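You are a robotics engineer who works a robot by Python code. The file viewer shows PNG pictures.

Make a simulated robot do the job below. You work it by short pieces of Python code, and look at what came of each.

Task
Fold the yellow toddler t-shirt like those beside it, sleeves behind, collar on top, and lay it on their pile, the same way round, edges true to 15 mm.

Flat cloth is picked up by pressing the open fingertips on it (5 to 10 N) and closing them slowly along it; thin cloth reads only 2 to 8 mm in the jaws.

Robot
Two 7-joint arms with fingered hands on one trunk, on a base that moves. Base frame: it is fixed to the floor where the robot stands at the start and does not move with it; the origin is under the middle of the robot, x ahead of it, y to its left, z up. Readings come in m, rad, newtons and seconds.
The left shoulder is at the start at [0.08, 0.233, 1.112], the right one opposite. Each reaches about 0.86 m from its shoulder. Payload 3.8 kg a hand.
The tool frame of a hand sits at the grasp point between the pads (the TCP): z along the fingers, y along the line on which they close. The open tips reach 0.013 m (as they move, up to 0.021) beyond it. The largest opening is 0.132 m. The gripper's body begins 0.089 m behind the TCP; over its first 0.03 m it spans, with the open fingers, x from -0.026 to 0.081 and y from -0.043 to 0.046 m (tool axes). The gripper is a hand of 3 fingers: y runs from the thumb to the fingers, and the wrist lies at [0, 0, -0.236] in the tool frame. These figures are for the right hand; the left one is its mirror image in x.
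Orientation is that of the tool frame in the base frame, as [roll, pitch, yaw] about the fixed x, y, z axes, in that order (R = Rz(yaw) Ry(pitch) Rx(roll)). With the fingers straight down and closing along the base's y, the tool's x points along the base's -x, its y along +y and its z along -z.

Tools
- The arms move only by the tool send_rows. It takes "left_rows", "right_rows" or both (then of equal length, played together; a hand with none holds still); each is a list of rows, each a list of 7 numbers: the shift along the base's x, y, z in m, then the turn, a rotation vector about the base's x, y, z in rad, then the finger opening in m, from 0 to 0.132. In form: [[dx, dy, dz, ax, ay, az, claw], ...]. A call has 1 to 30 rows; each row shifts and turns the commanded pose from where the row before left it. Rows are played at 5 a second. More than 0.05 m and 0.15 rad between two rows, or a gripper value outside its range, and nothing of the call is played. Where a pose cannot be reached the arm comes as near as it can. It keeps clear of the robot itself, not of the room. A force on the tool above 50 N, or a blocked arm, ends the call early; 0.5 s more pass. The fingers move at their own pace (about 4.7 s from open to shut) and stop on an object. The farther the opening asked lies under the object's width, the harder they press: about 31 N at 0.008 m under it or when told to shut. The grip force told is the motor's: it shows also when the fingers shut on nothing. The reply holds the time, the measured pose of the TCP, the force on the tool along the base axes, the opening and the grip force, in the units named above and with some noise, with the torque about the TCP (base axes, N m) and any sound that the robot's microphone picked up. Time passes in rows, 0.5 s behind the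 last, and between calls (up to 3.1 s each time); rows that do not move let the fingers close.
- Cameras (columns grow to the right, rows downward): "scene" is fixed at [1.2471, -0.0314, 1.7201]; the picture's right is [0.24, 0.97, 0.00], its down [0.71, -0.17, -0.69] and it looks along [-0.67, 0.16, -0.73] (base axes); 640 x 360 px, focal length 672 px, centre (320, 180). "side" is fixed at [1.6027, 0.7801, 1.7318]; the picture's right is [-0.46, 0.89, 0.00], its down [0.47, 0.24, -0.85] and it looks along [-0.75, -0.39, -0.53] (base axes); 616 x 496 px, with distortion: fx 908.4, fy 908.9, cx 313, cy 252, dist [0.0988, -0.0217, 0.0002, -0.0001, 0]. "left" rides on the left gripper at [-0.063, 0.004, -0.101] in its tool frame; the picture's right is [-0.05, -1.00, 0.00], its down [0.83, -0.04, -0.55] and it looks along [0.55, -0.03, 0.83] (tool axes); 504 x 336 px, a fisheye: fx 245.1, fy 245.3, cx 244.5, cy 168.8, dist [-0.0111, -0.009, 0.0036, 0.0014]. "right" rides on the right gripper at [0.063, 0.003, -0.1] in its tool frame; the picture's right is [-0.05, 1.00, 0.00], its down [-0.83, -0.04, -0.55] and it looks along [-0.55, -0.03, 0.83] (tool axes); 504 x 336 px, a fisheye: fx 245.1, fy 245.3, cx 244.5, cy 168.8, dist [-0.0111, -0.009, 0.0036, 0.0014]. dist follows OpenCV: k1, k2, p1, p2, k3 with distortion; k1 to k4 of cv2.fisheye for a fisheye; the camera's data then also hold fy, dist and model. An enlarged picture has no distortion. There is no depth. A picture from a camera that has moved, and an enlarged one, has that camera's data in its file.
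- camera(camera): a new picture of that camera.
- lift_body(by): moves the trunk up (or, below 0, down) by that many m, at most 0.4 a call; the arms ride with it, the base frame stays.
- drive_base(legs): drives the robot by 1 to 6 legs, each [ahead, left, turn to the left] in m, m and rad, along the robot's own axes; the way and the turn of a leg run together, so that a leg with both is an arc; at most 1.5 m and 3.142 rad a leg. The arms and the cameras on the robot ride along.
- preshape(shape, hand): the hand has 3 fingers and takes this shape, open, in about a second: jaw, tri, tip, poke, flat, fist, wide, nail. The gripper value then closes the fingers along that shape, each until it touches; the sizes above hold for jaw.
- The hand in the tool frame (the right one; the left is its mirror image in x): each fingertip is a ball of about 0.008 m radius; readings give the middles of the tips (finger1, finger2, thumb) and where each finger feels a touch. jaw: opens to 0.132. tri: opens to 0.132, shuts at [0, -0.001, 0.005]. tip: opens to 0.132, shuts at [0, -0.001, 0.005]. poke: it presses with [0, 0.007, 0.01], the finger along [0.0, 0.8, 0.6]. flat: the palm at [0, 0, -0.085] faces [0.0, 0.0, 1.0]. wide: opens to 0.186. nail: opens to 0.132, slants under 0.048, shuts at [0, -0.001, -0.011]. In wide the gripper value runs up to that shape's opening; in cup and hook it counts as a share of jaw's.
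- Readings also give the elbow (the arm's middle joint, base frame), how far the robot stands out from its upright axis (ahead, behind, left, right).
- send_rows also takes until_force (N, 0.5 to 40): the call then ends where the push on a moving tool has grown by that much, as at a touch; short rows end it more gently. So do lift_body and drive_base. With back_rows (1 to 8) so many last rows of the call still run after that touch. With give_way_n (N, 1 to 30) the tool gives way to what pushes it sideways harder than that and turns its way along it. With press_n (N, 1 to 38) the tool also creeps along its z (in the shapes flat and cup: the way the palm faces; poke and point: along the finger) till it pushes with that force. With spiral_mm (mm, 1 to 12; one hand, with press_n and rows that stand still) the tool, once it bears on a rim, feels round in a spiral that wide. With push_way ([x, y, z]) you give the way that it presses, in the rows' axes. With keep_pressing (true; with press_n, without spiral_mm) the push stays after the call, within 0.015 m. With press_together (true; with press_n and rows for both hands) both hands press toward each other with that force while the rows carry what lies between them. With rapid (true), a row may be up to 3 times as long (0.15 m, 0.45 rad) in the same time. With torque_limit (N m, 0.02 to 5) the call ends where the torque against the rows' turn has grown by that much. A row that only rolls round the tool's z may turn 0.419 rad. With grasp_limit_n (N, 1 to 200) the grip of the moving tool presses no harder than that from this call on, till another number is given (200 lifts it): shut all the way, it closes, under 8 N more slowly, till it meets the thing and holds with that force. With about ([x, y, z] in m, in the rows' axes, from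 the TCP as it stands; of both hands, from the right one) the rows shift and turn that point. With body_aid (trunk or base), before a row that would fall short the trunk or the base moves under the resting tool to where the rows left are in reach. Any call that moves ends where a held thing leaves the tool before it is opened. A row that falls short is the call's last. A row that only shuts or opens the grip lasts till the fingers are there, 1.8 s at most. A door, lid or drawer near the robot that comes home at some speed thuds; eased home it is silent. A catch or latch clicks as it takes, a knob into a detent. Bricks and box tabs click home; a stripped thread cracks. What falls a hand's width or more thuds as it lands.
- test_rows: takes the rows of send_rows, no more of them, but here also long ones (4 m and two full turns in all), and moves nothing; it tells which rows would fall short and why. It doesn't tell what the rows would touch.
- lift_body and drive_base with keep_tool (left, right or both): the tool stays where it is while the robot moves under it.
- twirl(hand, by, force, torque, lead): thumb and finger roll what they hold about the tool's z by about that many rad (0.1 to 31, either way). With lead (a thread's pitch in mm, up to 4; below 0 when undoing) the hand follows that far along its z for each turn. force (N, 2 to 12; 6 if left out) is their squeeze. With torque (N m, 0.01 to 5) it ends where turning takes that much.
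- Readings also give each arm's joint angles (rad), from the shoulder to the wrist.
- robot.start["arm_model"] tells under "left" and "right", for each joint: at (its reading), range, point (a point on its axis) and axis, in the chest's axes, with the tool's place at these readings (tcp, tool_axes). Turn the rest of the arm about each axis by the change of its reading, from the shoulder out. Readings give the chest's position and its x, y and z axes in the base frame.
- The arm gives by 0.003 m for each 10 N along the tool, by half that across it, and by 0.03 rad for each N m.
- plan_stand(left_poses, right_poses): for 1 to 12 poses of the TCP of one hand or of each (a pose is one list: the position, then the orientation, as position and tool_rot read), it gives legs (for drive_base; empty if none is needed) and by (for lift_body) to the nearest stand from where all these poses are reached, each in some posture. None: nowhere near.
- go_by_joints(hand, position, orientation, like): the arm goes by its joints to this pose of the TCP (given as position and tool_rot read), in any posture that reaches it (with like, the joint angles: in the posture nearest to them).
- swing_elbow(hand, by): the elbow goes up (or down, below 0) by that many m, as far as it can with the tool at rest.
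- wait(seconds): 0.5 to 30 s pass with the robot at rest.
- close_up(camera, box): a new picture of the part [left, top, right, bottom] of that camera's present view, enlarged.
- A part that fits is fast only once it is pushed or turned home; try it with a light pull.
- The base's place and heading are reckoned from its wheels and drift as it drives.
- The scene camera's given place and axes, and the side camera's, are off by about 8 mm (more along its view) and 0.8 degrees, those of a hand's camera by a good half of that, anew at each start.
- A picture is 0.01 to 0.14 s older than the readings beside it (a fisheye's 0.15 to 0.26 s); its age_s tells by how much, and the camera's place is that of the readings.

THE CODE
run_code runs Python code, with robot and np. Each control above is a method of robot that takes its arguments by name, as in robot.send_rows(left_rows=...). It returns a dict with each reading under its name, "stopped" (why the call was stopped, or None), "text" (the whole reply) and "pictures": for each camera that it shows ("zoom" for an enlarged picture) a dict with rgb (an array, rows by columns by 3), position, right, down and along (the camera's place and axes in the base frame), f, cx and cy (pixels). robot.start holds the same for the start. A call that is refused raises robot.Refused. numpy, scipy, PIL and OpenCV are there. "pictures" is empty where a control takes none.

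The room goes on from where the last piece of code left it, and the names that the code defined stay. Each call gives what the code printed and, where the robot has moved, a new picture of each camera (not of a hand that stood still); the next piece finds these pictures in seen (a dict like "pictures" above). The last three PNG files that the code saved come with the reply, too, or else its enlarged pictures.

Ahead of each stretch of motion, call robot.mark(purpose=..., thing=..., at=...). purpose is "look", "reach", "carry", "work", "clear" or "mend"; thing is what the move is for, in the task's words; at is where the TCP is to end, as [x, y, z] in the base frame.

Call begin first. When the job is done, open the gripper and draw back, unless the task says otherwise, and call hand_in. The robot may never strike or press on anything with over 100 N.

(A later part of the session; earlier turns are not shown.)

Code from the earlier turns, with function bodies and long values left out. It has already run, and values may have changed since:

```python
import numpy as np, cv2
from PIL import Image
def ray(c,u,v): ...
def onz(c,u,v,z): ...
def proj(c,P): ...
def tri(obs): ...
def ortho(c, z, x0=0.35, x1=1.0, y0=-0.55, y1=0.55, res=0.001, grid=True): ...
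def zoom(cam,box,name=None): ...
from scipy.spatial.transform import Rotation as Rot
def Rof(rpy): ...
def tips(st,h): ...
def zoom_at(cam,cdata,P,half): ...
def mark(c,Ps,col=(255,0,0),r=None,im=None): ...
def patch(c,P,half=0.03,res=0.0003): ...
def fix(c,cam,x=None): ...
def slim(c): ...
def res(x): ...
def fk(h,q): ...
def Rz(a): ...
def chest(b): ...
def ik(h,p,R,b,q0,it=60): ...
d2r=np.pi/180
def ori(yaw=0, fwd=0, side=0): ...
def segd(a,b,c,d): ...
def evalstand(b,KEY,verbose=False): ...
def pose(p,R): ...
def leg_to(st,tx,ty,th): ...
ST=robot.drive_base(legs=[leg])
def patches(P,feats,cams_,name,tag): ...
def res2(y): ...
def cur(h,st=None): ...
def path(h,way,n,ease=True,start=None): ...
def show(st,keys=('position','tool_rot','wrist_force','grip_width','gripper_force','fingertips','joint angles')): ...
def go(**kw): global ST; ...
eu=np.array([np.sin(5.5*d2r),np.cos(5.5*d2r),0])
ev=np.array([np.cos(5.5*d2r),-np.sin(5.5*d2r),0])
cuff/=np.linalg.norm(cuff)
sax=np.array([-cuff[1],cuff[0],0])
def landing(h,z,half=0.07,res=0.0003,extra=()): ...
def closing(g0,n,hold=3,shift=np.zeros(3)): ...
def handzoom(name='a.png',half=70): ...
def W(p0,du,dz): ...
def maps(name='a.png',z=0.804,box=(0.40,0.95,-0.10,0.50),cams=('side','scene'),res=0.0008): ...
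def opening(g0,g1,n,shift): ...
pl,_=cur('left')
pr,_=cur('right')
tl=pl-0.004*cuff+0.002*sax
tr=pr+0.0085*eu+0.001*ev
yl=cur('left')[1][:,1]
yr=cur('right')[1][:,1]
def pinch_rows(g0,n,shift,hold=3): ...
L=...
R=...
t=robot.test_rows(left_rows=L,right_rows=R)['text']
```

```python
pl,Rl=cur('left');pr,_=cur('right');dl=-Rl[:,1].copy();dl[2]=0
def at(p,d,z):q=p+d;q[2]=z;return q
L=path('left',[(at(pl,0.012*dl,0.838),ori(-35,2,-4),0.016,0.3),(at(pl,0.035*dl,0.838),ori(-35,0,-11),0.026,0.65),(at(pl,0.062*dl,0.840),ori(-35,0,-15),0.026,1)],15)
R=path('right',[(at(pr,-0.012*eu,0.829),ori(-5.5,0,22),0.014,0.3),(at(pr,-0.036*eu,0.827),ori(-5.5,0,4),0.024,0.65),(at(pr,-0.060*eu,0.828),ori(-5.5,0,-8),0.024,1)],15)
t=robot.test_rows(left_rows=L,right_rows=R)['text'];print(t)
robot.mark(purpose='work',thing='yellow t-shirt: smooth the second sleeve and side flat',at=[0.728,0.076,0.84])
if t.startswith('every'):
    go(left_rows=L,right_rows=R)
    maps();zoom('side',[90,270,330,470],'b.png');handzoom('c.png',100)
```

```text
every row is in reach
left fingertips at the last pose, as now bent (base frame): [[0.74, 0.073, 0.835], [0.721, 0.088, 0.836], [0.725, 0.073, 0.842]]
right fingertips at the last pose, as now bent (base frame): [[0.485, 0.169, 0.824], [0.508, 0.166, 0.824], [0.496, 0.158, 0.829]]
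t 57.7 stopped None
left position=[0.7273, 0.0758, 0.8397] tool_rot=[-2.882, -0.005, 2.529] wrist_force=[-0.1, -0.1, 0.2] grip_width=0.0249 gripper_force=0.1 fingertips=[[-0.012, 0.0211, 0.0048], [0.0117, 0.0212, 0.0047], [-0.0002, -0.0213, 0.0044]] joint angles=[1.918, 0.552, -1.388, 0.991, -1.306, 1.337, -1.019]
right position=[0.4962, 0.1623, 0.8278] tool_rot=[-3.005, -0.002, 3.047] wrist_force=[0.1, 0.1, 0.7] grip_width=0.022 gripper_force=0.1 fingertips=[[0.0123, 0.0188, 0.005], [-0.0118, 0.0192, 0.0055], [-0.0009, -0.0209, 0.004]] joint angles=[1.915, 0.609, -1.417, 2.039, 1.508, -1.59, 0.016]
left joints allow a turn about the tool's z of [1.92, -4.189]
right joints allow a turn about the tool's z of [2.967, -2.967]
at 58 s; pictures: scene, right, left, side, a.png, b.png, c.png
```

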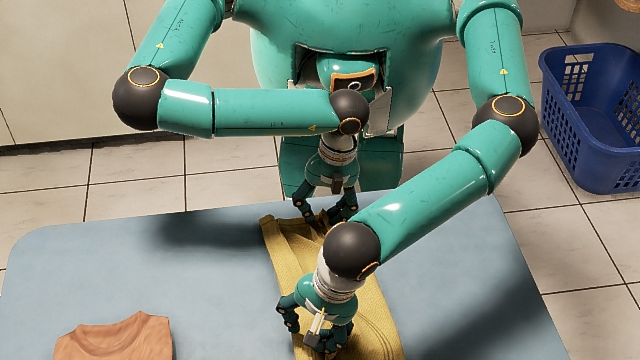

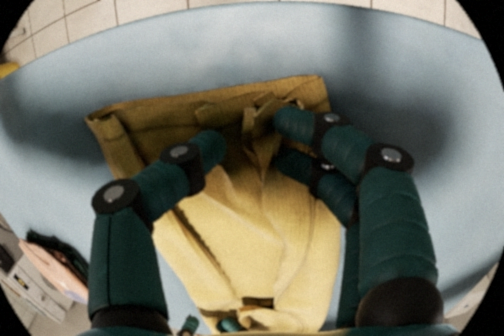

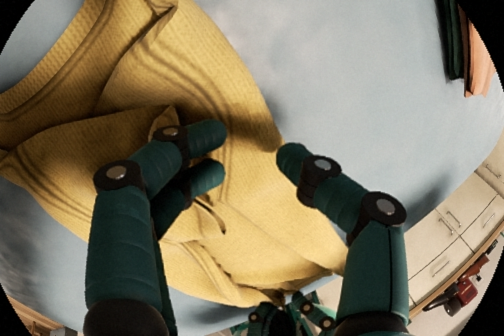

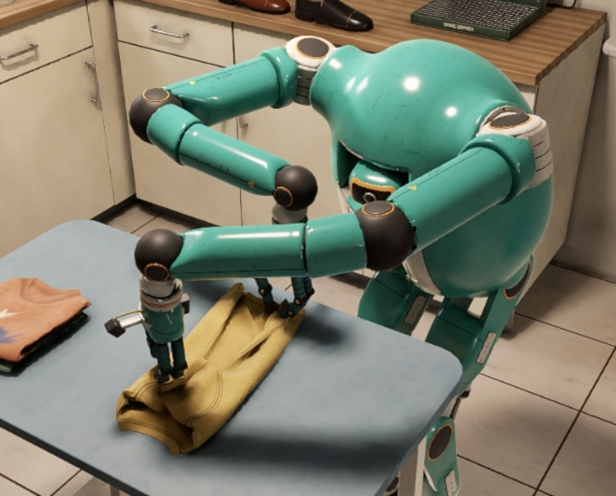

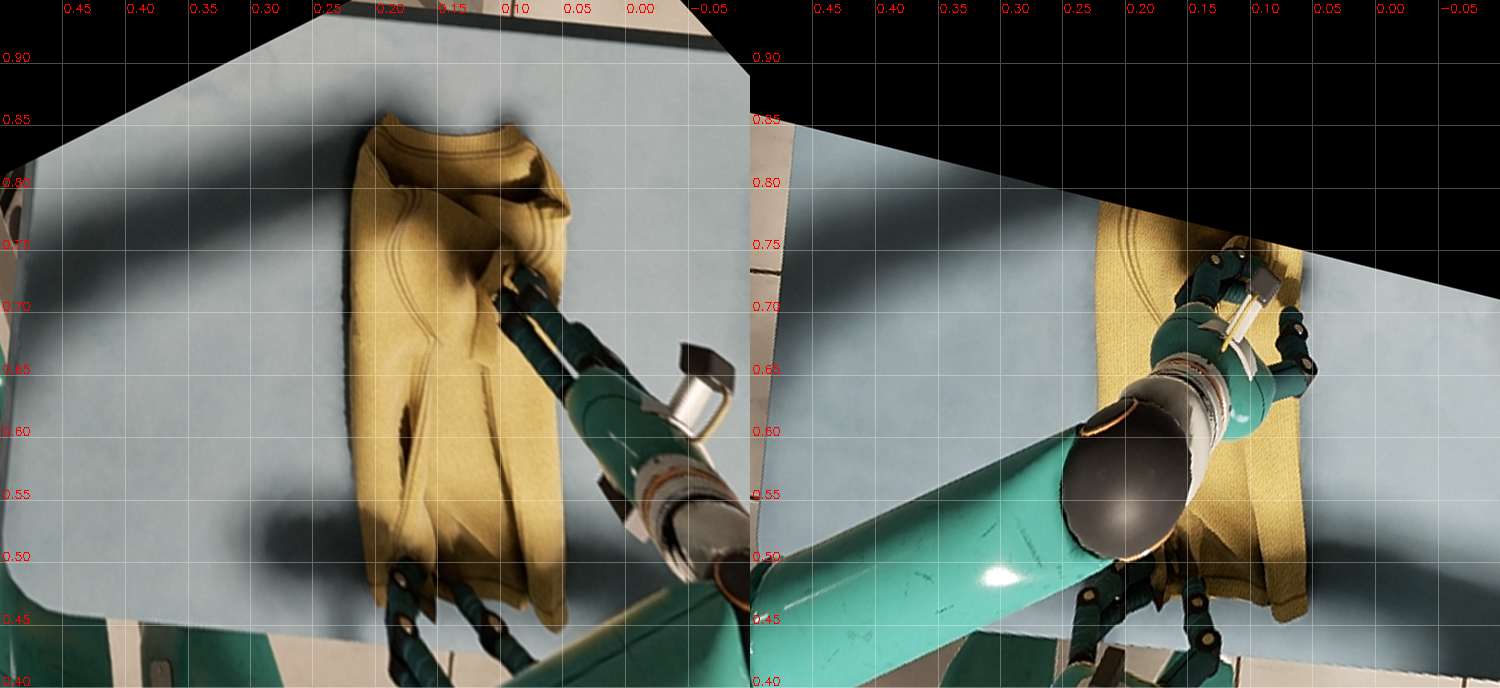

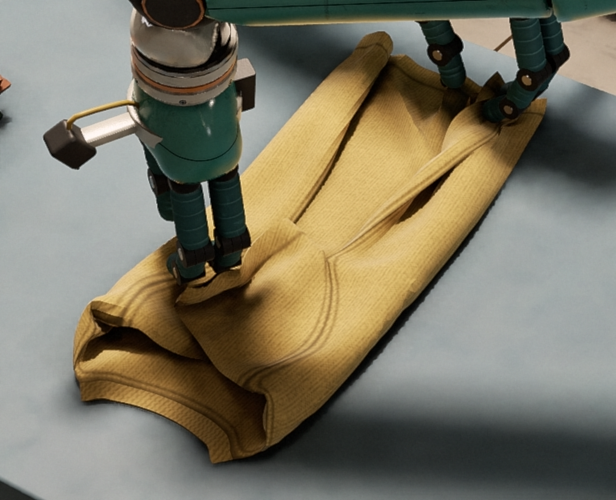

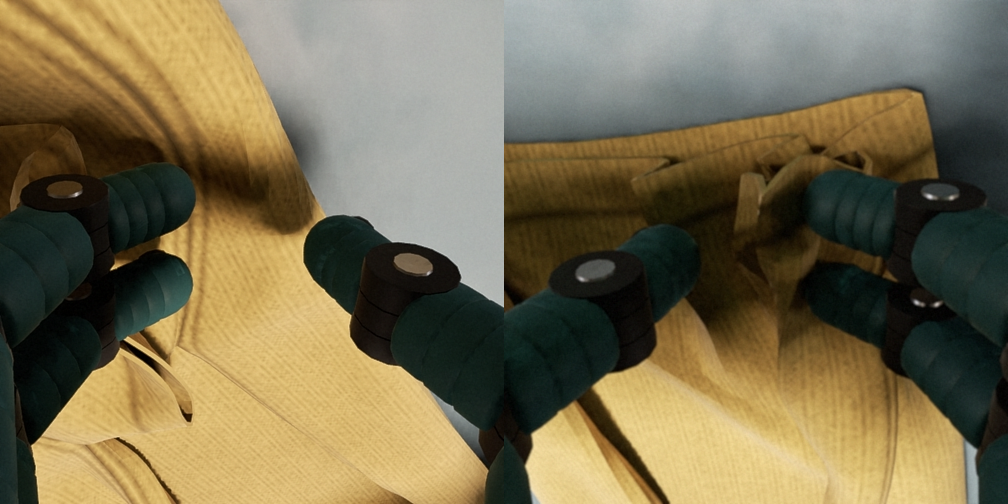

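```python
pl,_=cur('left');pr,_=cur('right')
L=path('left',[(pl+[0,0.005,0.04],ori(-33,2,-12),0.03,0.3),((0.69,0.22,0.93),ori(-20,8,0),0.03,0.7),((0.64,0.33,0.94),ori(-10,8,0),0.03,1)],14)
R=path('right',[(pr+[0,0.0,0.025],ori(-5.5,0,-6),0.026,0.3),((0.493,0.155,0.88),ori(-5.5,0,-2),0.04,0.7),((0.49,0.15,0.89),ori(-5.5,0,0),0.05,1)],14)
t=robot.test_rows(left_rows=L,right_rows=R)['text'];print(t)
robot.mark(purpose='clear',thing='yellow t-shirt: draw back from the side folds',at=[0.49,0.15,0.89])
if t.startswith('every'):
    go(left_rows=L,right_rows=R)
    maps();zoom('side',[90,270,330,470],'b.png');zoom('right',[130,30,370,200],'c.png')
```

```text
every row is in reach
left fingertips at the last pose, as now bent (base frame): [[0.656, 0.349, 0.937], [0.633, 0.353, 0.934], [0.637, 0.309, 0.936]]
right fingertips at the last pose, as now bent (base frame): [[0.48, 0.17, 0.885], [0.504, 0.169, 0.884], [0.488, 0.129, 0.886]]
t 61.0 stopped None
left position=[0.6399, 0.3306, 0.9406] tool_rot=[-3.142, 0.142, 2.969] wrist_force=[-0.2, -0.3, 0.1] grip_width=0.0293 gripper_force=0.1 fingertips=[[-0.0116, 0.0229, 0.0052], [0.0119, 0.0237, 0.0054], [0.0, -0.0241, 0.0047]] joint angles=[2.135, 1.393, -1.492, 2.215, -1.438, 1.421, -0.113]
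right position=[0.4903, 0.1505, 0.8903] tool_rot=[-3.138, -0.005, 3.042] wrist_force=[-0.2, -0.1, 0.0] grip_width=0.0487 gripper_force=0.0 fingertips=[[0.0123, 0.033, 0.0059], [-0.0119, 0.0325, 0.0065], [-0.0001, -0.0333, 0.0037]] joint angles=[1.936, 0.775, -1.26, 2.136, 1.644, -1.573, -0.038]
left joints allow a turn about the tool's z of [2.793, -3.142]
right joints allow a turn about the tool's z of [2.967, -2.967]
at 61 s; pictures: scene, right, left, side, a.png, b.png, c.png
```

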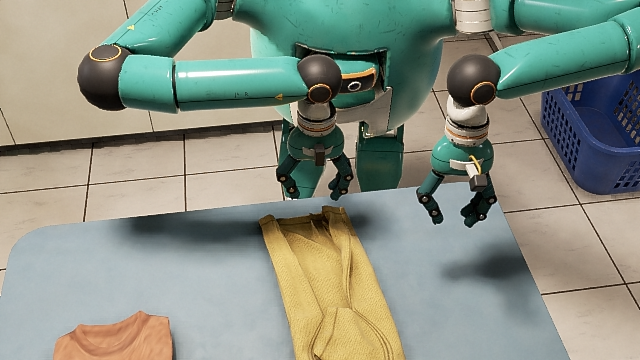

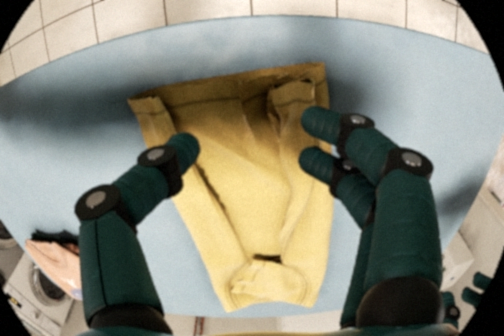

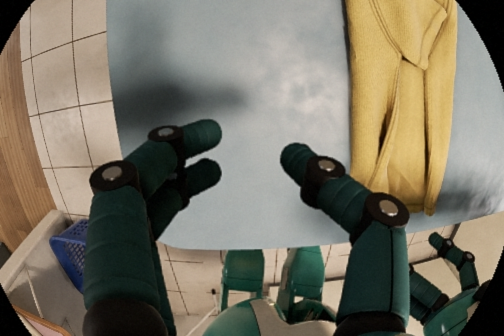

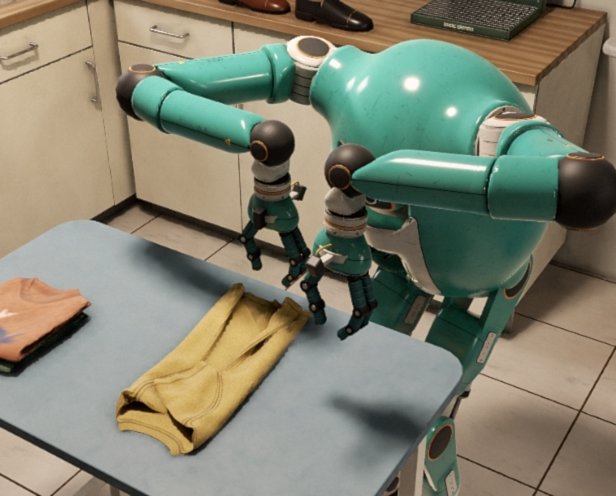

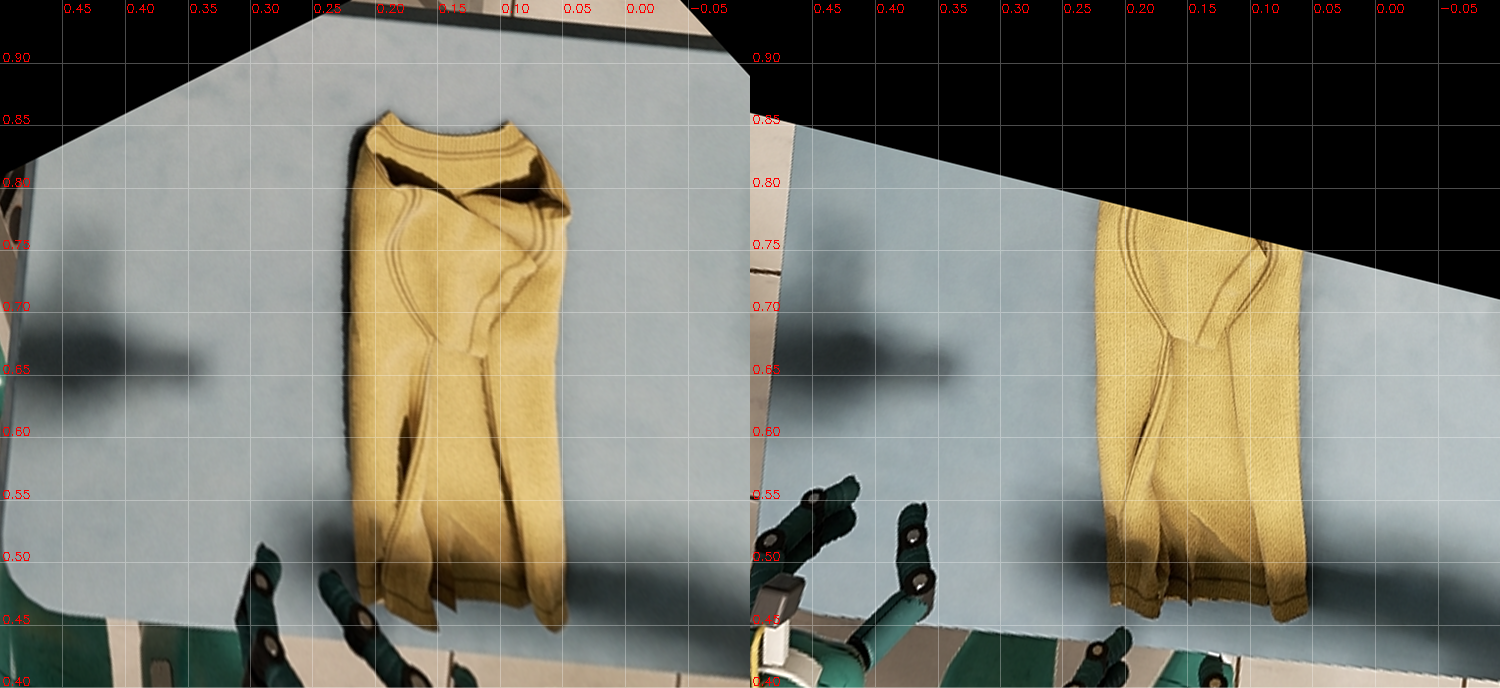

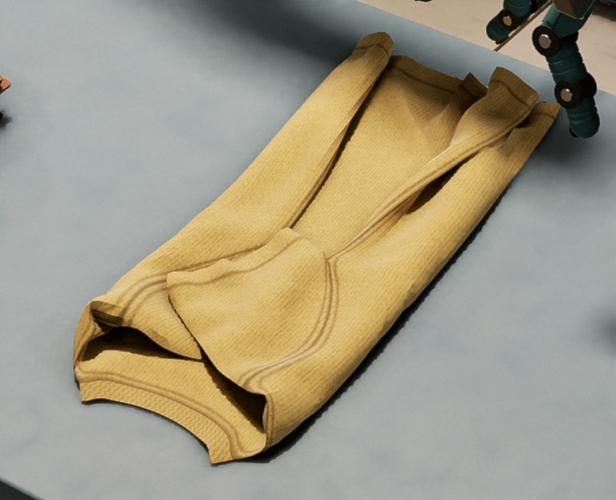

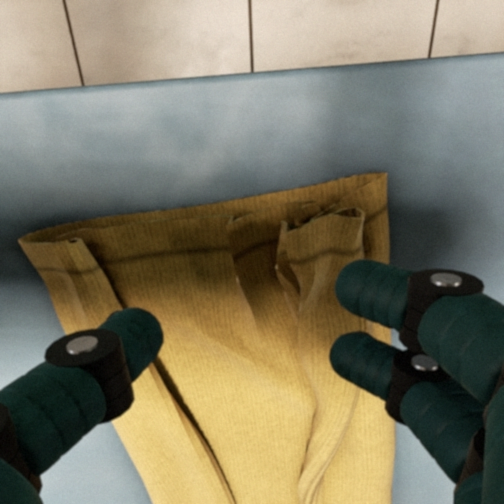

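```python
z1=fix(zoom('right',[235,45,345,135],'a.png'),'right')
z2=fix(zoom('side',[220,265,325,350],'b.png'),'side')
z3=fix(zoom('scene',[250,195,370,262],'c.png'),'scene')
```

```text
at 61 s; pictures: a.png, b.png, c.png
```

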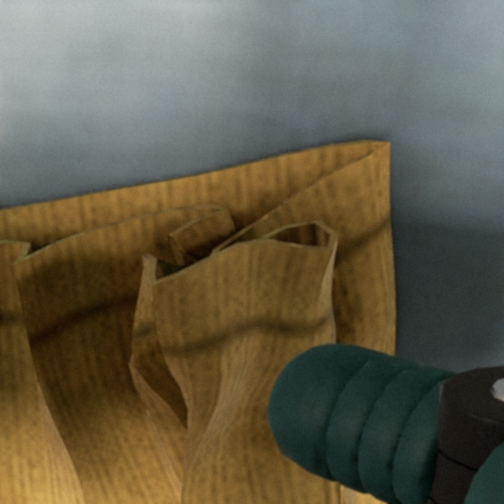

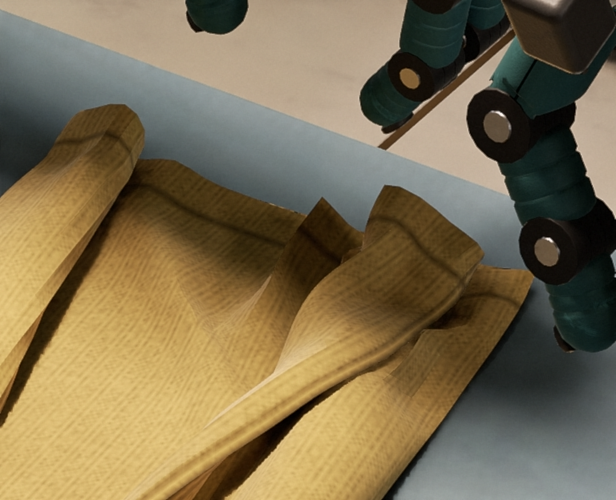

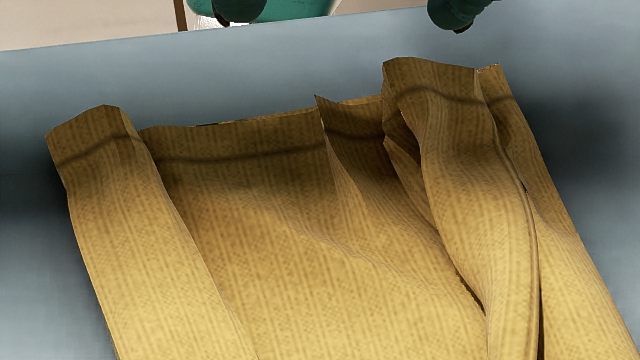

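```python
print('Z seam',tri([(z1,332,230),(z2,481,248),(z3,476,68)]),'fold',tri([(z1,389,143),(z2,532,270),(z3,499,64)]),'pleat',tri([(z1,20,258),(z2,322,197),(z3,316,95)]))
def oriV(fwd=0,side=0,yaw=90):
    # closing along x (fingers toward the robot); fwd: fingers lean to +x, side: lean to +y
    return Rot.from_euler('x',side*d2r).as_matrix()@Rot.from_euler('y',-fwd*d2r).as_matrix()@ori(yaw)
def K2(x,z,fwd,yc=0.135,hw=0.06,sd=8):return ((x,yc+hw,z),oriV(fwd,-sd),(x,yc-hw,z),oriV(fwd,sd))
KEY=[K2(0.48,0.82,0),K2(0.50,0.92,0),K2(0.62,0.96,0),K2(0.74,0.88,-20),K2(0.76,0.835,-25),K2(0.59,0.82,0),K2(0.59,1.06,0)]
for bx in[0.13,0.16,0.19]:print(bx,evalstand((bx,0.135,0),KEY).round(3))
evalstand((0.16,0.135,0),KEY,True)
print(robot.plan_stand(left_poses=[pose(k[0],k[1]) for k in KEY],right_poses=[pose(k[2],k[3]) for k in KEY])['text'])
KEY=[K2(0.63,1.04,0,-0.205),K2(0.72,0.93,0,-0.205),K2(0.81,0.865,-20,-0.205)]
for bx in[0.2,0.23,0.26]:print(bx,evalstand((bx,-0.205,0),KEY).round(3))
```

```text
Z seam (array([0.4794, 0.1994, 0.8189]), [0.0002, 0.0005, 0.0006]) fold (array([0.4693, 0.2111, 0.8077]), [0.0006, 0.0005, 0.0002]) pleat (array([0.476 , 0.1445, 0.817 ]), [0.0005, 0.0007, 0.0003])
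0.13 [0.593 0.385 0.02  0.02  0.013 0.267 0.623 0.623]
0.16 [0.962 0.402 0.02  0.02  0.016 0.219 0.622 0.622]
0.19 [0.    0.    0.031 0.031 0.12  0.302 0.609 0.609]
[0.     0.     0.1201 0.1203 0.12   0.3309 0.2826 0.2827] [ 2.11  0.96 -1.76  2.39 -1.71  1.02  1.89] [ 1.75  0.96 -1.36  2.39  1.39 -1.35 -1.31]
[0.     0.     0.1762 0.1799 0.12   0.3473 0.298  0.299 ] [ 2.29  1.08 -1.61  2.34 -1.33  1.14  1.68] [ 1.94  1.04 -1.21  2.33  1.72 -1.42 -1.4 ]
[0.     0.     0.629  0.4864 0.12   0.4647 0.4129 0.4137] [ 2.27  1.03 -1.57  1.88 -1.19  1.29  1.28] [ 2.    0.99 -1.21  1.88  1.8  -1.52 -1.79]
[0.0001 0.0001 0.3559 0.2538 0.12   0.4708 0.597  0.597 ] [ 2.04  0.55 -1.6   0.77 -0.98  1.65  0.59] [ 1.94  0.54 -1.31  0.77  1.9  -1.75 -2.5 ]
[0.0168 0.0163 0.0671 0.0748 0.12   0.4186 0.6222 0.6223] [ 1.96  0.23 -1.58  0.1  -1.04  1.84  0.28] [ 1.94  0.23 -1.3   0.11  1.82 -1.86 -2.86]
[0.9617 0.4025 0.02   0.02   0.0929 0.2187 0.6214 0.6214] [-0.25 -0.38 -2.55  0.05 -2.36  1.23 -2.98] [ 2.45 -0.38 -1.36  0.05  1.74 -1.82 -2.98]
[0.8548 0.3978 0.0889 0.02   0.0156 0.2667 0.6207 0.6214] [ 1.92 -0.23  0.57  0.35  0.64  1.92 -2.37] [ 2.37 -0.38 -1.53  0.05  1.56 -1.7  -2.98]
legs: None
by: None
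0.2 [0.003 0.003 0.111 0.117 0.12  0.423 0.623 0.623]
0.23 [0.    0.    0.399 0.238 0.12  0.404 0.597 0.597]
0.26 [0.    0.    0.408 0.274 0.12  0.375 0.568 0.569]
at 61 s; pictures: scene, side
```

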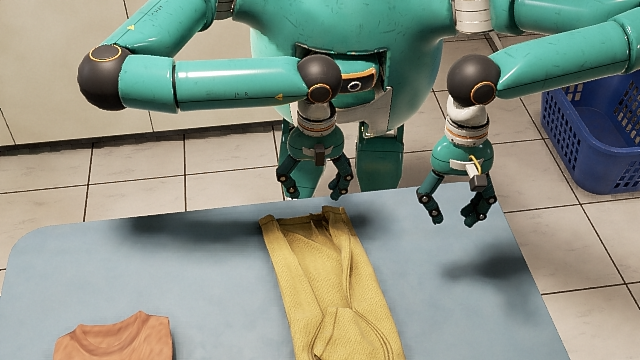

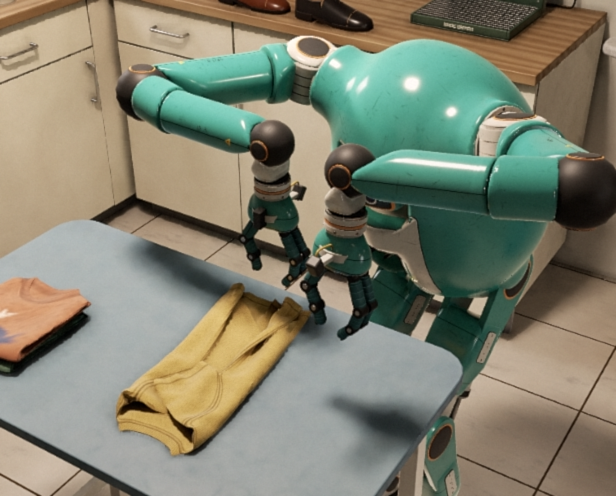

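```python
leg=leg_to(ST,0.172,0.135,0.0);print(leg)
robot.mark(purpose='reach',thing='yellow t-shirt: hem corners',at=[0.48,0.075,0.82])
ST=robot.drive_base(legs=[leg]);show(ST);print(ST['robot x, y, heading'])
```

```text
[0.04011593164884681, -0.15887383855576925, 0.351]
t 63.3 stopped None
left position=[0.6104, 0.3314, 0.9406] tool_rot=[-3.142, 0.141, -2.962] wrist_force=[-0.2, -0.4, 0.0] grip_width=0.0293 gripper_force=0.2 fingertips=[[-0.0116, 0.0229, 0.0052], [0.0119, 0.0237, 0.0054], [0.0, -0.0241, 0.0047]] joint angles=[2.135, 1.391, -1.492, 2.213, -1.438, 1.422, -0.113]
right position=[0.5322, 0.1108, 0.89] tool_rot=[-3.138, -0.005, -2.888] wrist_force=[0.0, -0.4, 0.2] grip_width=0.0487 gripper_force=0.1 fingertips=[[0.0123, 0.033, 0.0059], [-0.0119, 0.0325, 0.0065], [-0.0001, -0.0333, 0.0037]] joint angles=[1.936, 0.775, -1.26, 2.136, 1.644, -1.573, -0.038]
[0.1719, 0.1316, -0.0]
at 63 s; pictures: scene, right, left, side
```

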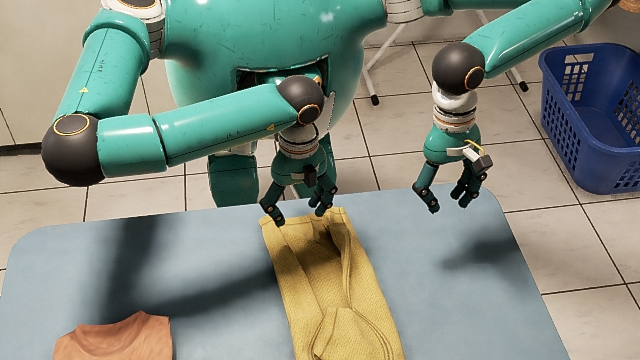

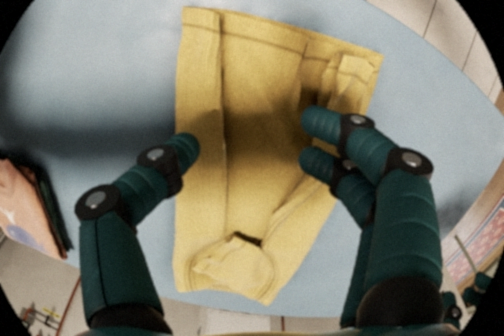

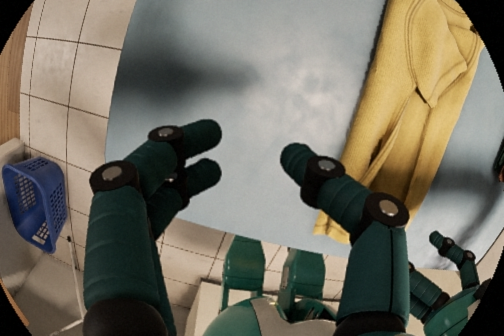

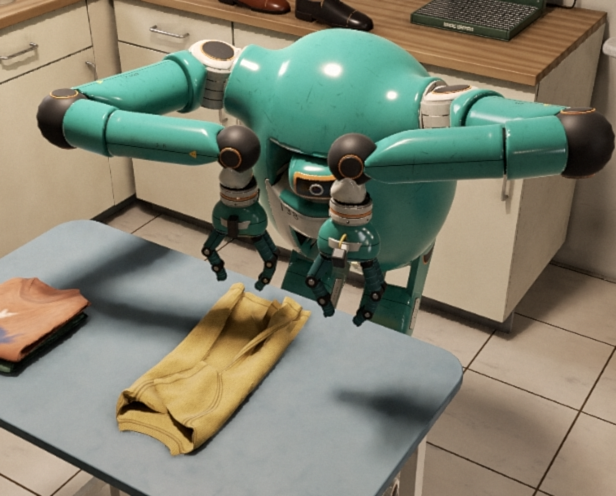

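```python
L=path('left',[((0.54,0.25,0.905),oriV(3,-2,55),0.03,0.5),((0.486,0.193,0.862),oriV(0,-4),0.028,1)],18)
R=path('right',[((0.50,0.085,0.88),oriV(0,2,55),0.035,0.5),((0.479,0.072,0.862),oriV(0,4),0.028,1)],18)
t=robot.test_rows(left_rows=L,right_rows=R)['text'];print(t)
if t.startswith('every'):
    go(left_rows=L,right_rows=R)
    Image.fromarray(np.hstack([landing('left',0.804),landing('right',0.804)])).save('a.png');handzoom('b.png',100)
```

```text
every row is in reach
left fingertips at the last pose, as now bent (base frame): [[0.463, 0.205, 0.856], [0.463, 0.181, 0.858], [0.51, 0.193, 0.858]]
right fingertips at the last pose, as now bent (base frame): [[0.446, 0.061, 0.855], [0.446, 0.085, 0.857], [0.513, 0.073, 0.858]]
t 67.3 stopped None
left position=[0.4862, 0.1933, 0.8623] tool_rot=[-3.138, -0.07, -1.573] wrist_force=[-0.3, -0.3, -0.1] grip_width=0.0278 gripper_force=0.1 fingertips=[[-0.0128, 0.0222, 0.005], [0.0125, 0.0223, 0.0053], [-0.0007, -0.0229, 0.0044]] joint angles=[2.091, 0.955, -1.557, 2.407, -1.559, 1.232, 1.892]
right position=[0.479, 0.0719, 0.8621] tool_rot=[-3.14, 0.073, -1.571] wrist_force=[0.3, -0.2, 0.0] grip_width=0.0296 gripper_force=0.0 fingertips=[[0.0128, 0.0218, 0.0052], [-0.0117, 0.0236, 0.005], [0.0001, -0.0234, 0.0035]] joint angles=[1.798, 0.906, -1.244, 2.426, 1.524, -1.503, -1.227]
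left joints allow a turn about the tool's z of [4.887, -1.047]
right joints allow a turn about the tool's z of [4.189, -1.745]
at 67 s; pictures: scene, right, left, side, a.png, b.png
```

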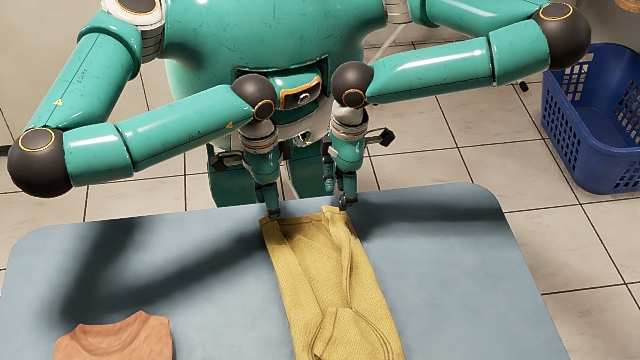

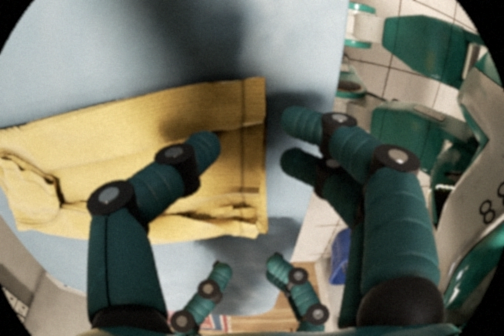

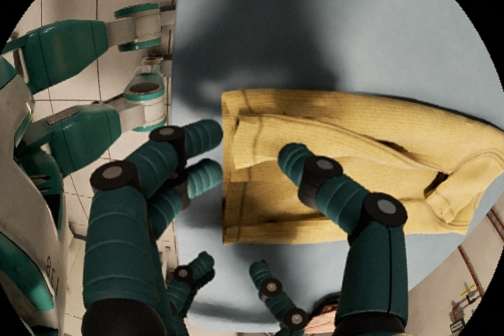

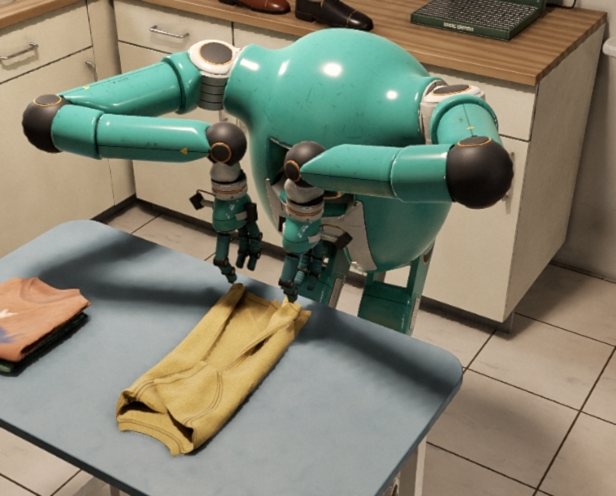

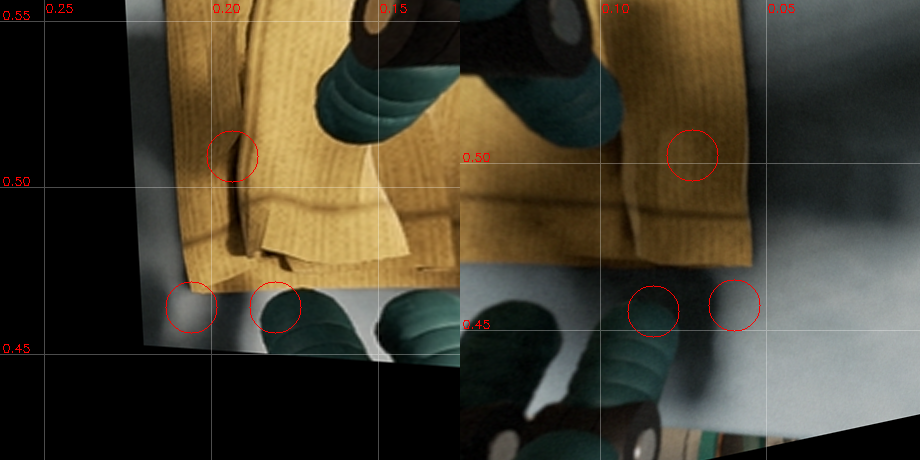

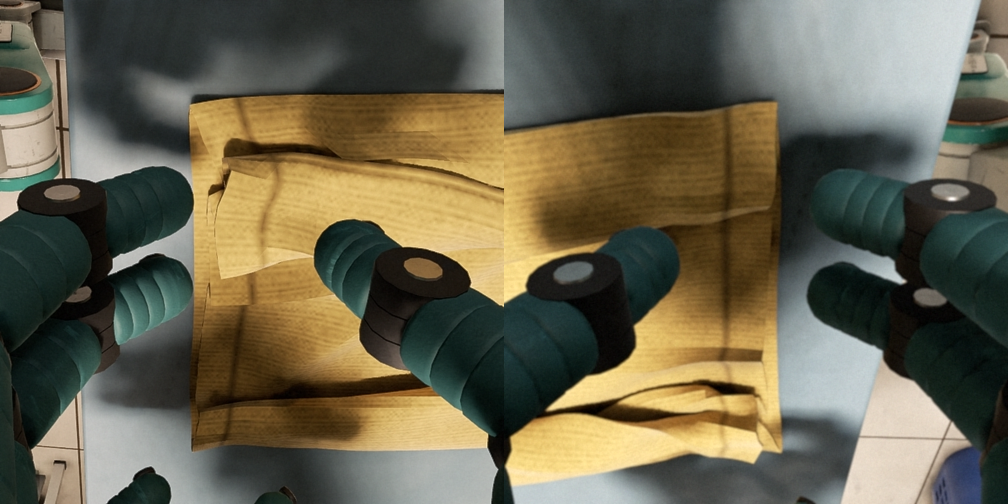

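```python
L=path('left',[((0.4905,0.190,0.826),oriV(5,-2),0.028)],6)
R=path('right',[((0.4905,0.070,0.826),oriV(5,2),0.028)],6)
t=robot.test_rows(left_rows=L,right_rows=R)['text'];print(t)
if t.startswith('every'):
    go(left_rows=L,right_rows=R)
    go(left_rows=[[0,0,0,0,0,0,0.028]]*6,right_rows=[[0,0,0,0,0,0,0.028]]*6,press_n=7)
    handzoom('b.png',70);print(ST['text'])
```

```text
every row is in reach
left fingertips at the last pose, as now bent (base frame): [[0.469, 0.201, 0.818], [0.469, 0.177, 0.819], [0.514, 0.19, 0.823]]
right fingertips at the last pose, as now bent (base frame): [[0.469, 0.059, 0.819], [0.468, 0.083, 0.819], [0.515, 0.071, 0.824]]
t 68.9 stopped None
left position=[0.4902, 0.1893, 0.8257] tool_rot=[-3.06, -0.035, -1.569] wrist_force=[0.0, -0.3, 0.1] grip_width=0.0278 gripper_force=0.0 fingertips=[[-0.0128, 0.0222, 0.005], [0.0125, 0.0223, 0.0053], [-0.0007, -0.0229, 0.0044]] joint angles=[2.053, 0.855, -1.644, 2.409, -1.756, 1.25, 2.028]
right position=[0.4904, 0.0705, 0.826] tool_rot=[-3.054, 0.031, -1.569] wrist_force=[0.0, -0.2, 0.3] grip_width=0.0293 gripper_force=0.0 fingertips=[[0.0128, 0.0218, 0.0052], [-0.0117, 0.0236, 0.005], [0.0001, -0.0234, 0.0035]] joint angles=[1.756, 0.852, -1.347, 2.421, 1.33, -1.529, -1.182]
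left joints allow a turn about the tool's z of [5.061, -1.047]
right joints allow a turn about the tool's z of [4.189, -1.92]
t 70.3 stopped None
left position=[0.4906, 0.1889, 0.8179] tool_rot=[-3.061, -0.035, -1.569] wrist_force=[-0.8, 0.0, 6.0] grip_width=0.0281 gripper_force=0.1 fingertips=[[-0.0119, 0.0213, 0.0041], [0.0125, 0.0223, 0.0053], [-0.0007, -0.0229, 0.0044]] joint angles=[2.033, 0.846, -1.656, 2.4, -1.782, 1.248, 2.028]
right position=[0.4907, 0.0704, 0.8192] tool_rot=[-3.056, 0.031, -1.567] wrist_force=[-1.0, -0.4, 6.4] grip_width=0.0296 gripper_force=0.0 fingertips=[[0.0119, 0.0224, 0.0032], [-0.0119, 0.0217, 0.006], [0.0, -0.0234, 0.0036]] joint angles=[1.742, 0.848, -1.36, 2.414, 1.309, -1.522, -1.189]
left_mean force [-0.45, -0.23, 2.36]
right_mean force [-0.31, -0.25, 2.48]
left joints allow a turn about the tool's z of [5.061, -1.047]
right joints allow a turn about the tool's z of [4.363, -1.92]
time: 70.3
left_position: [0.4906, 0.1889, 0.8179]
left_tool_rot: [-3.061, -0.035, -1.569]
left_wrist_force: [-0.8, 0.0, 6.0]
left_mean force: [-0.45, -0.23, 2.36]
left_ft_torque: [0.09, 0.04, 0.02]
left_grip_width: 0.0281
left_gripper_force: 0.1
left_shape: jaw
left_fingertips: [[-0.0119, 0.0213, 0.0041], [0.0125, 0.0223, 0.0053], [-0.0007, -0.0229, 0.0044]]
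left_joint angles: [2.033, 0.846, -1.656, 2.4, -1.782, 1.248, 2.028]
left_elbow: [0.5609, 0.4649, 1.152]
right_position: [0.4907, 0.0704, 0.8192]
right_tool_rot: [-3.056, 0.031, -1.567]
right_wrist_force: [-1.0, -0.4, 6.4]
right_mean force: [-0.31, -0.25, 2.48]
right_ft_torque: [-0.01, 0.1, 0.0]
right_grip_width: 0.0296
right_gripper_force: 0.0
right_shape: jaw
right_fingertips: [[0.0119, 0.0224, 0.0032], [-0.0119, 0.0217, 0.006], [0.0, -0.0234, 0.0036]]
right_joint angles: [1.742, 0.848, -1.36, 2.414, 1.309, -1.522, -1.189]
right_elbow: [0.5538, -0.2237, 1.0742]
left joints allow a turn about the tool's z of: [5.061, -1.047]
right joints allow a turn about the tool's z of: [4.363, -1.92]
trunk travel left (down, up): [-0.397, 0.085]
robot x, y, heading: [0.172, 0.1314, -0.0]
stands out: [0.45, 0.28, 0.41, 0.42]
chest position: [0.2084, 0.1327, 1.0988]
chest axes: [[0.9133, 0.0, -0.4074], [0.0, 1.0, 0.0], [0.4074, 0.0, 0.9133]]
at 70 s; pictures: scene, right, left, side, b.png
```

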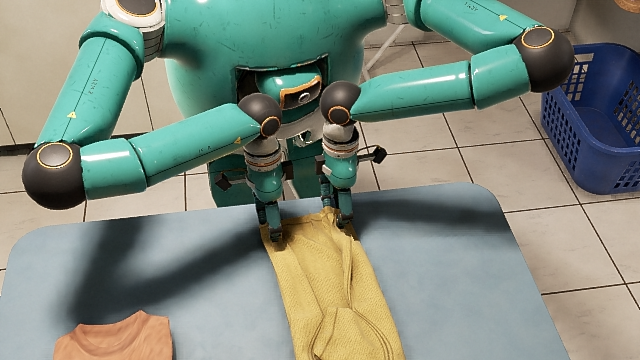

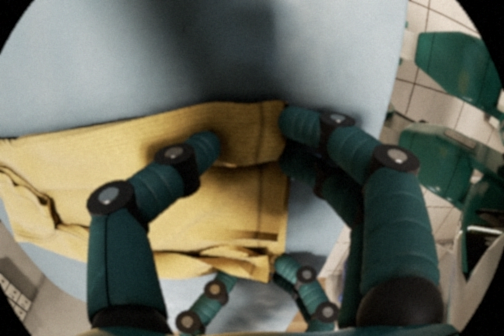

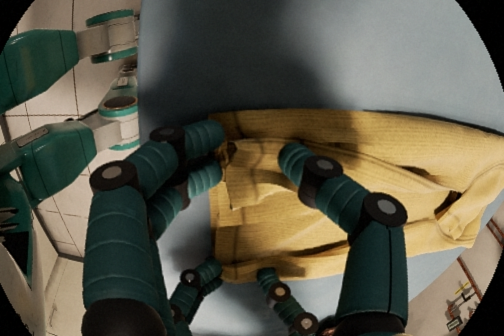

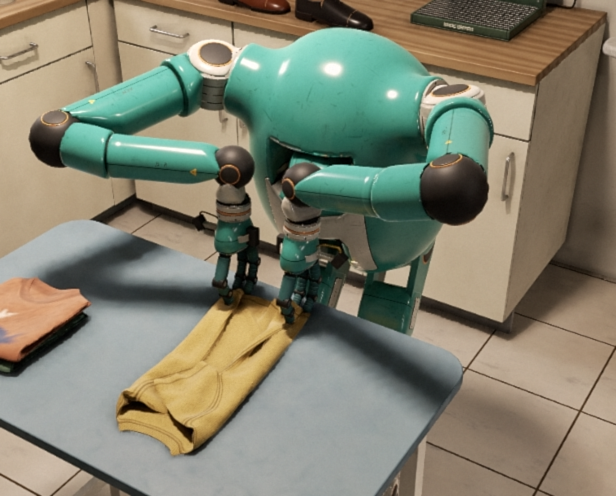

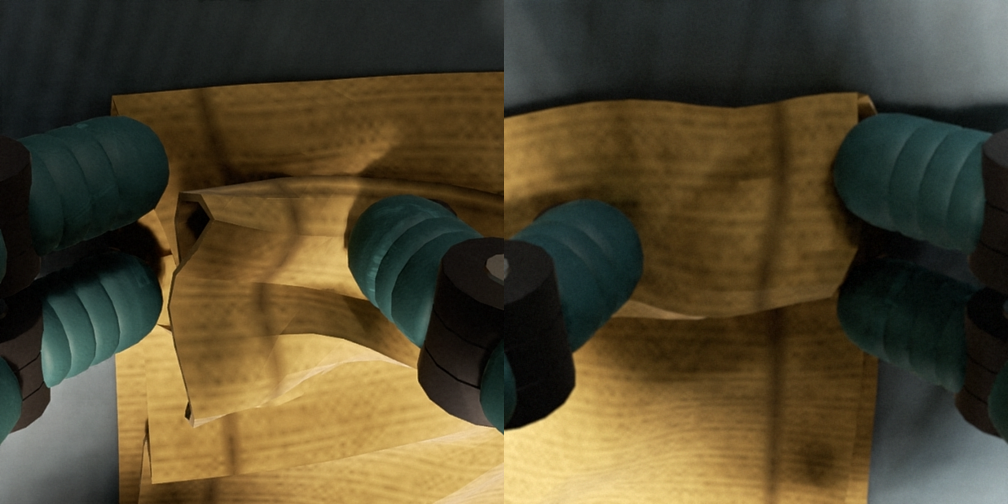

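```python
robot.mark(purpose='work',thing='yellow t-shirt: pinch the hem corners',at=[0.49,0.07,0.817])
go(left_rows=closing(0.028,7),right_rows=closing(0.028,7),press_n=8)
handzoom('b.png',70);maps()
```

```text
t 74.7 stopped None
left position=[0.4914, 0.1886, 0.8144] tool_rot=[-3.058, -0.036, -1.569] wrist_force=[-0.3, -0.6, 7.3] grip_width=0.007 gripper_force=31.5 fingertips=[[-0.0121, 0.0061, 0.0031], [0.012, 0.006, 0.0026], [-0.0009, -0.0074, 0.0006]] joint angles=[2.025, 0.843, -1.66, 2.398, -1.798, 1.248, 2.032]
right position=[0.4918, 0.0713, 0.8167] tool_rot=[-3.051, 0.033, -1.567] wrist_force=[0.5, -0.6, 7.9] grip_width=0.0107 gripper_force=30.7 fingertips=[[0.0118, 0.0087, 0.0033], [-0.0119, 0.0085, 0.0032], [0.0004, -0.0095, 0.0017]] joint angles=[1.738, 0.845, -1.365, 2.412, 1.295, -1.522, -1.187]
left_mean force [-0.26, -0.27, 7.78]
right_mean force [0.32, -0.25, 8.05]
left joints allow a turn about the tool's z of [5.934, -1.047]
right joints allow a turn about the tool's z of [4.363, -1.92]
at 75 s; pictures: scene, right, left, side, b.png, a.png
```

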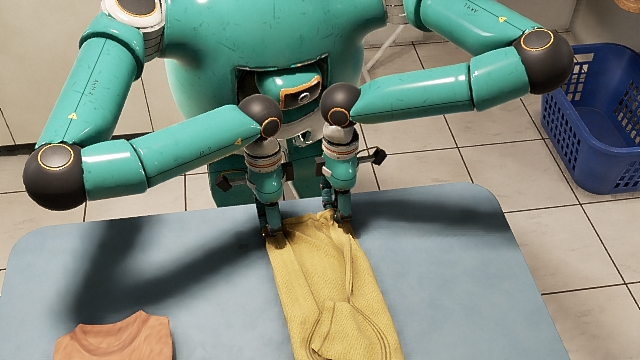

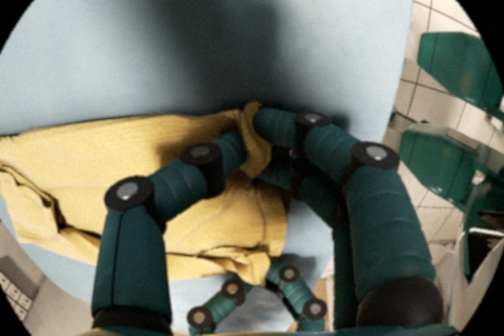

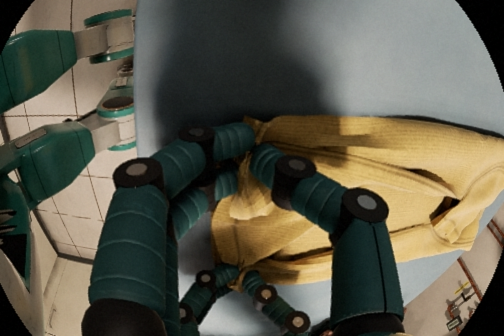

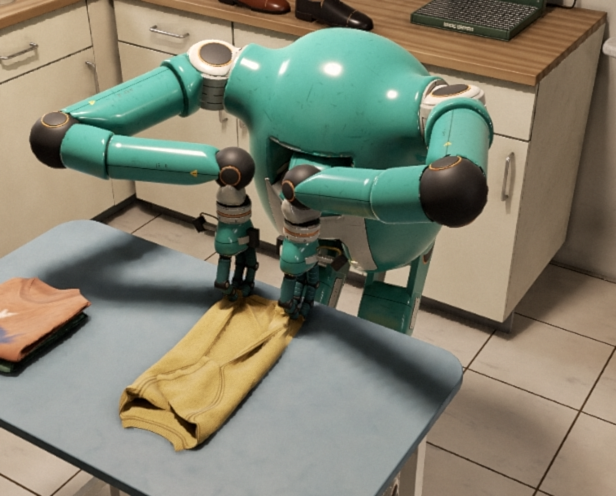

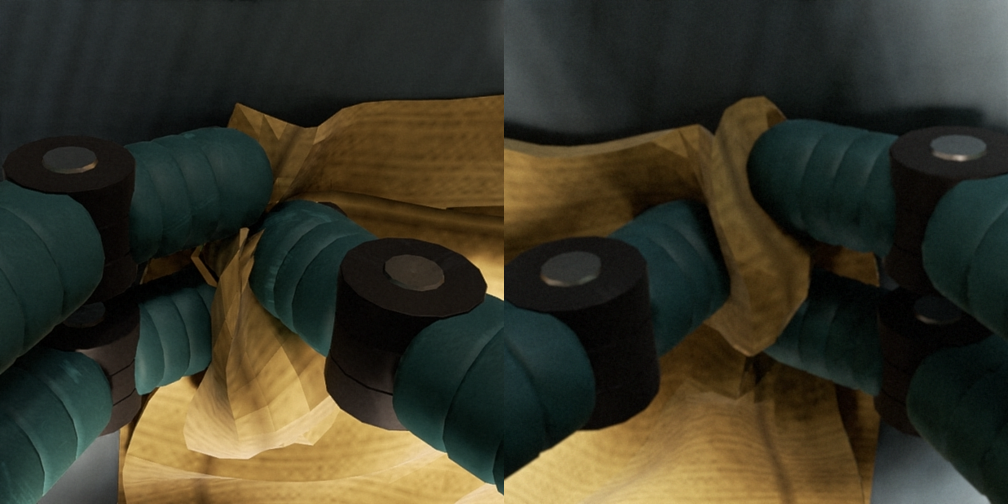

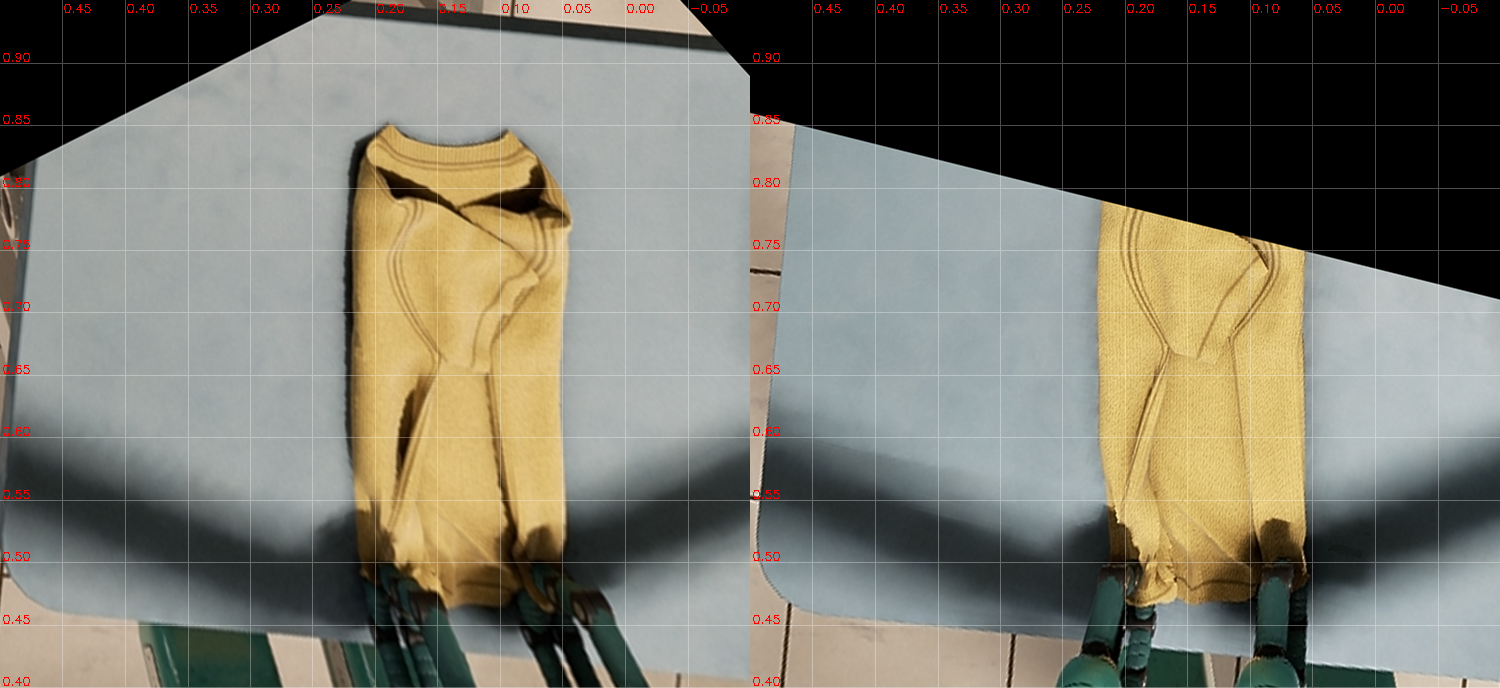

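```python
L=path('left',[((0.493,0.191,0.86),oriV(3,-3),0,0.45),((0.505,0.194,0.925),oriV(0,-3),0,1)],10)
R=path('right',[((0.493,0.071,0.862),oriV(3,3),0,0.45),((0.505,0.071,0.927),oriV(0,3),0,1)],10)
t=robot.test_rows(left_rows=L,right_rows=R)['text'];print(t)
robot.mark(purpose='work',thing='yellow t-shirt: fold the hem up to the collar',at=[0.76,0.075,0.84])
if t.startswith('every'):
    go(left_rows=L,right_rows=R)
    handzoom('b.png',110);maps();zoom('side',[110,220,350,460],'c.png')
```

```text
every row is in reach
left fingertips at the last pose, as now bent (base frame): [[0.499, 0.207, 0.918], [0.499, 0.183, 0.92], [0.512, 0.195, 0.921]]
right fingertips at the last pose, as now bent (base frame): [[0.496, 0.059, 0.92], [0.497, 0.083, 0.922], [0.514, 0.07, 0.923]]
t 77.2 stopped None
left position=[0.5047, 0.1944, 0.9222] tool_rot=[-3.138, -0.052, -1.572] wrist_force=[-0.3, -0.2, -0.2] grip_width=0.0067 gripper_force=31.1 fingertips=[[-0.0121, 0.0061, 0.0031], [0.012, 0.006, 0.0026], [-0.0009, -0.0074, 0.0006]] joint angles=[2.196, 1.011, -1.464, 2.332, -1.342, 1.314, 1.766]
right position=[0.505, 0.07, 0.9239] tool_rot=[3.138, 0.053, -1.576] wrist_force=[-0.2, 0.0, -0.1] grip_width=0.0093 gripper_force=31.3 fingertips=[[0.0119, 0.0071, 0.0026], [-0.0119, 0.0085, 0.0032], [-0.0001, -0.0067, 0.0007]] joint angles=[1.908, 0.948, -1.131, 2.325, 1.731, -1.578, -1.326]
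left joints allow a turn about the tool's z of [4.712, -1.222]
right joints allow a turn about the tool's z of [4.363, -1.571]
at 77 s; pictures: scene, right, left, side, b.png, a.png, c.png
```

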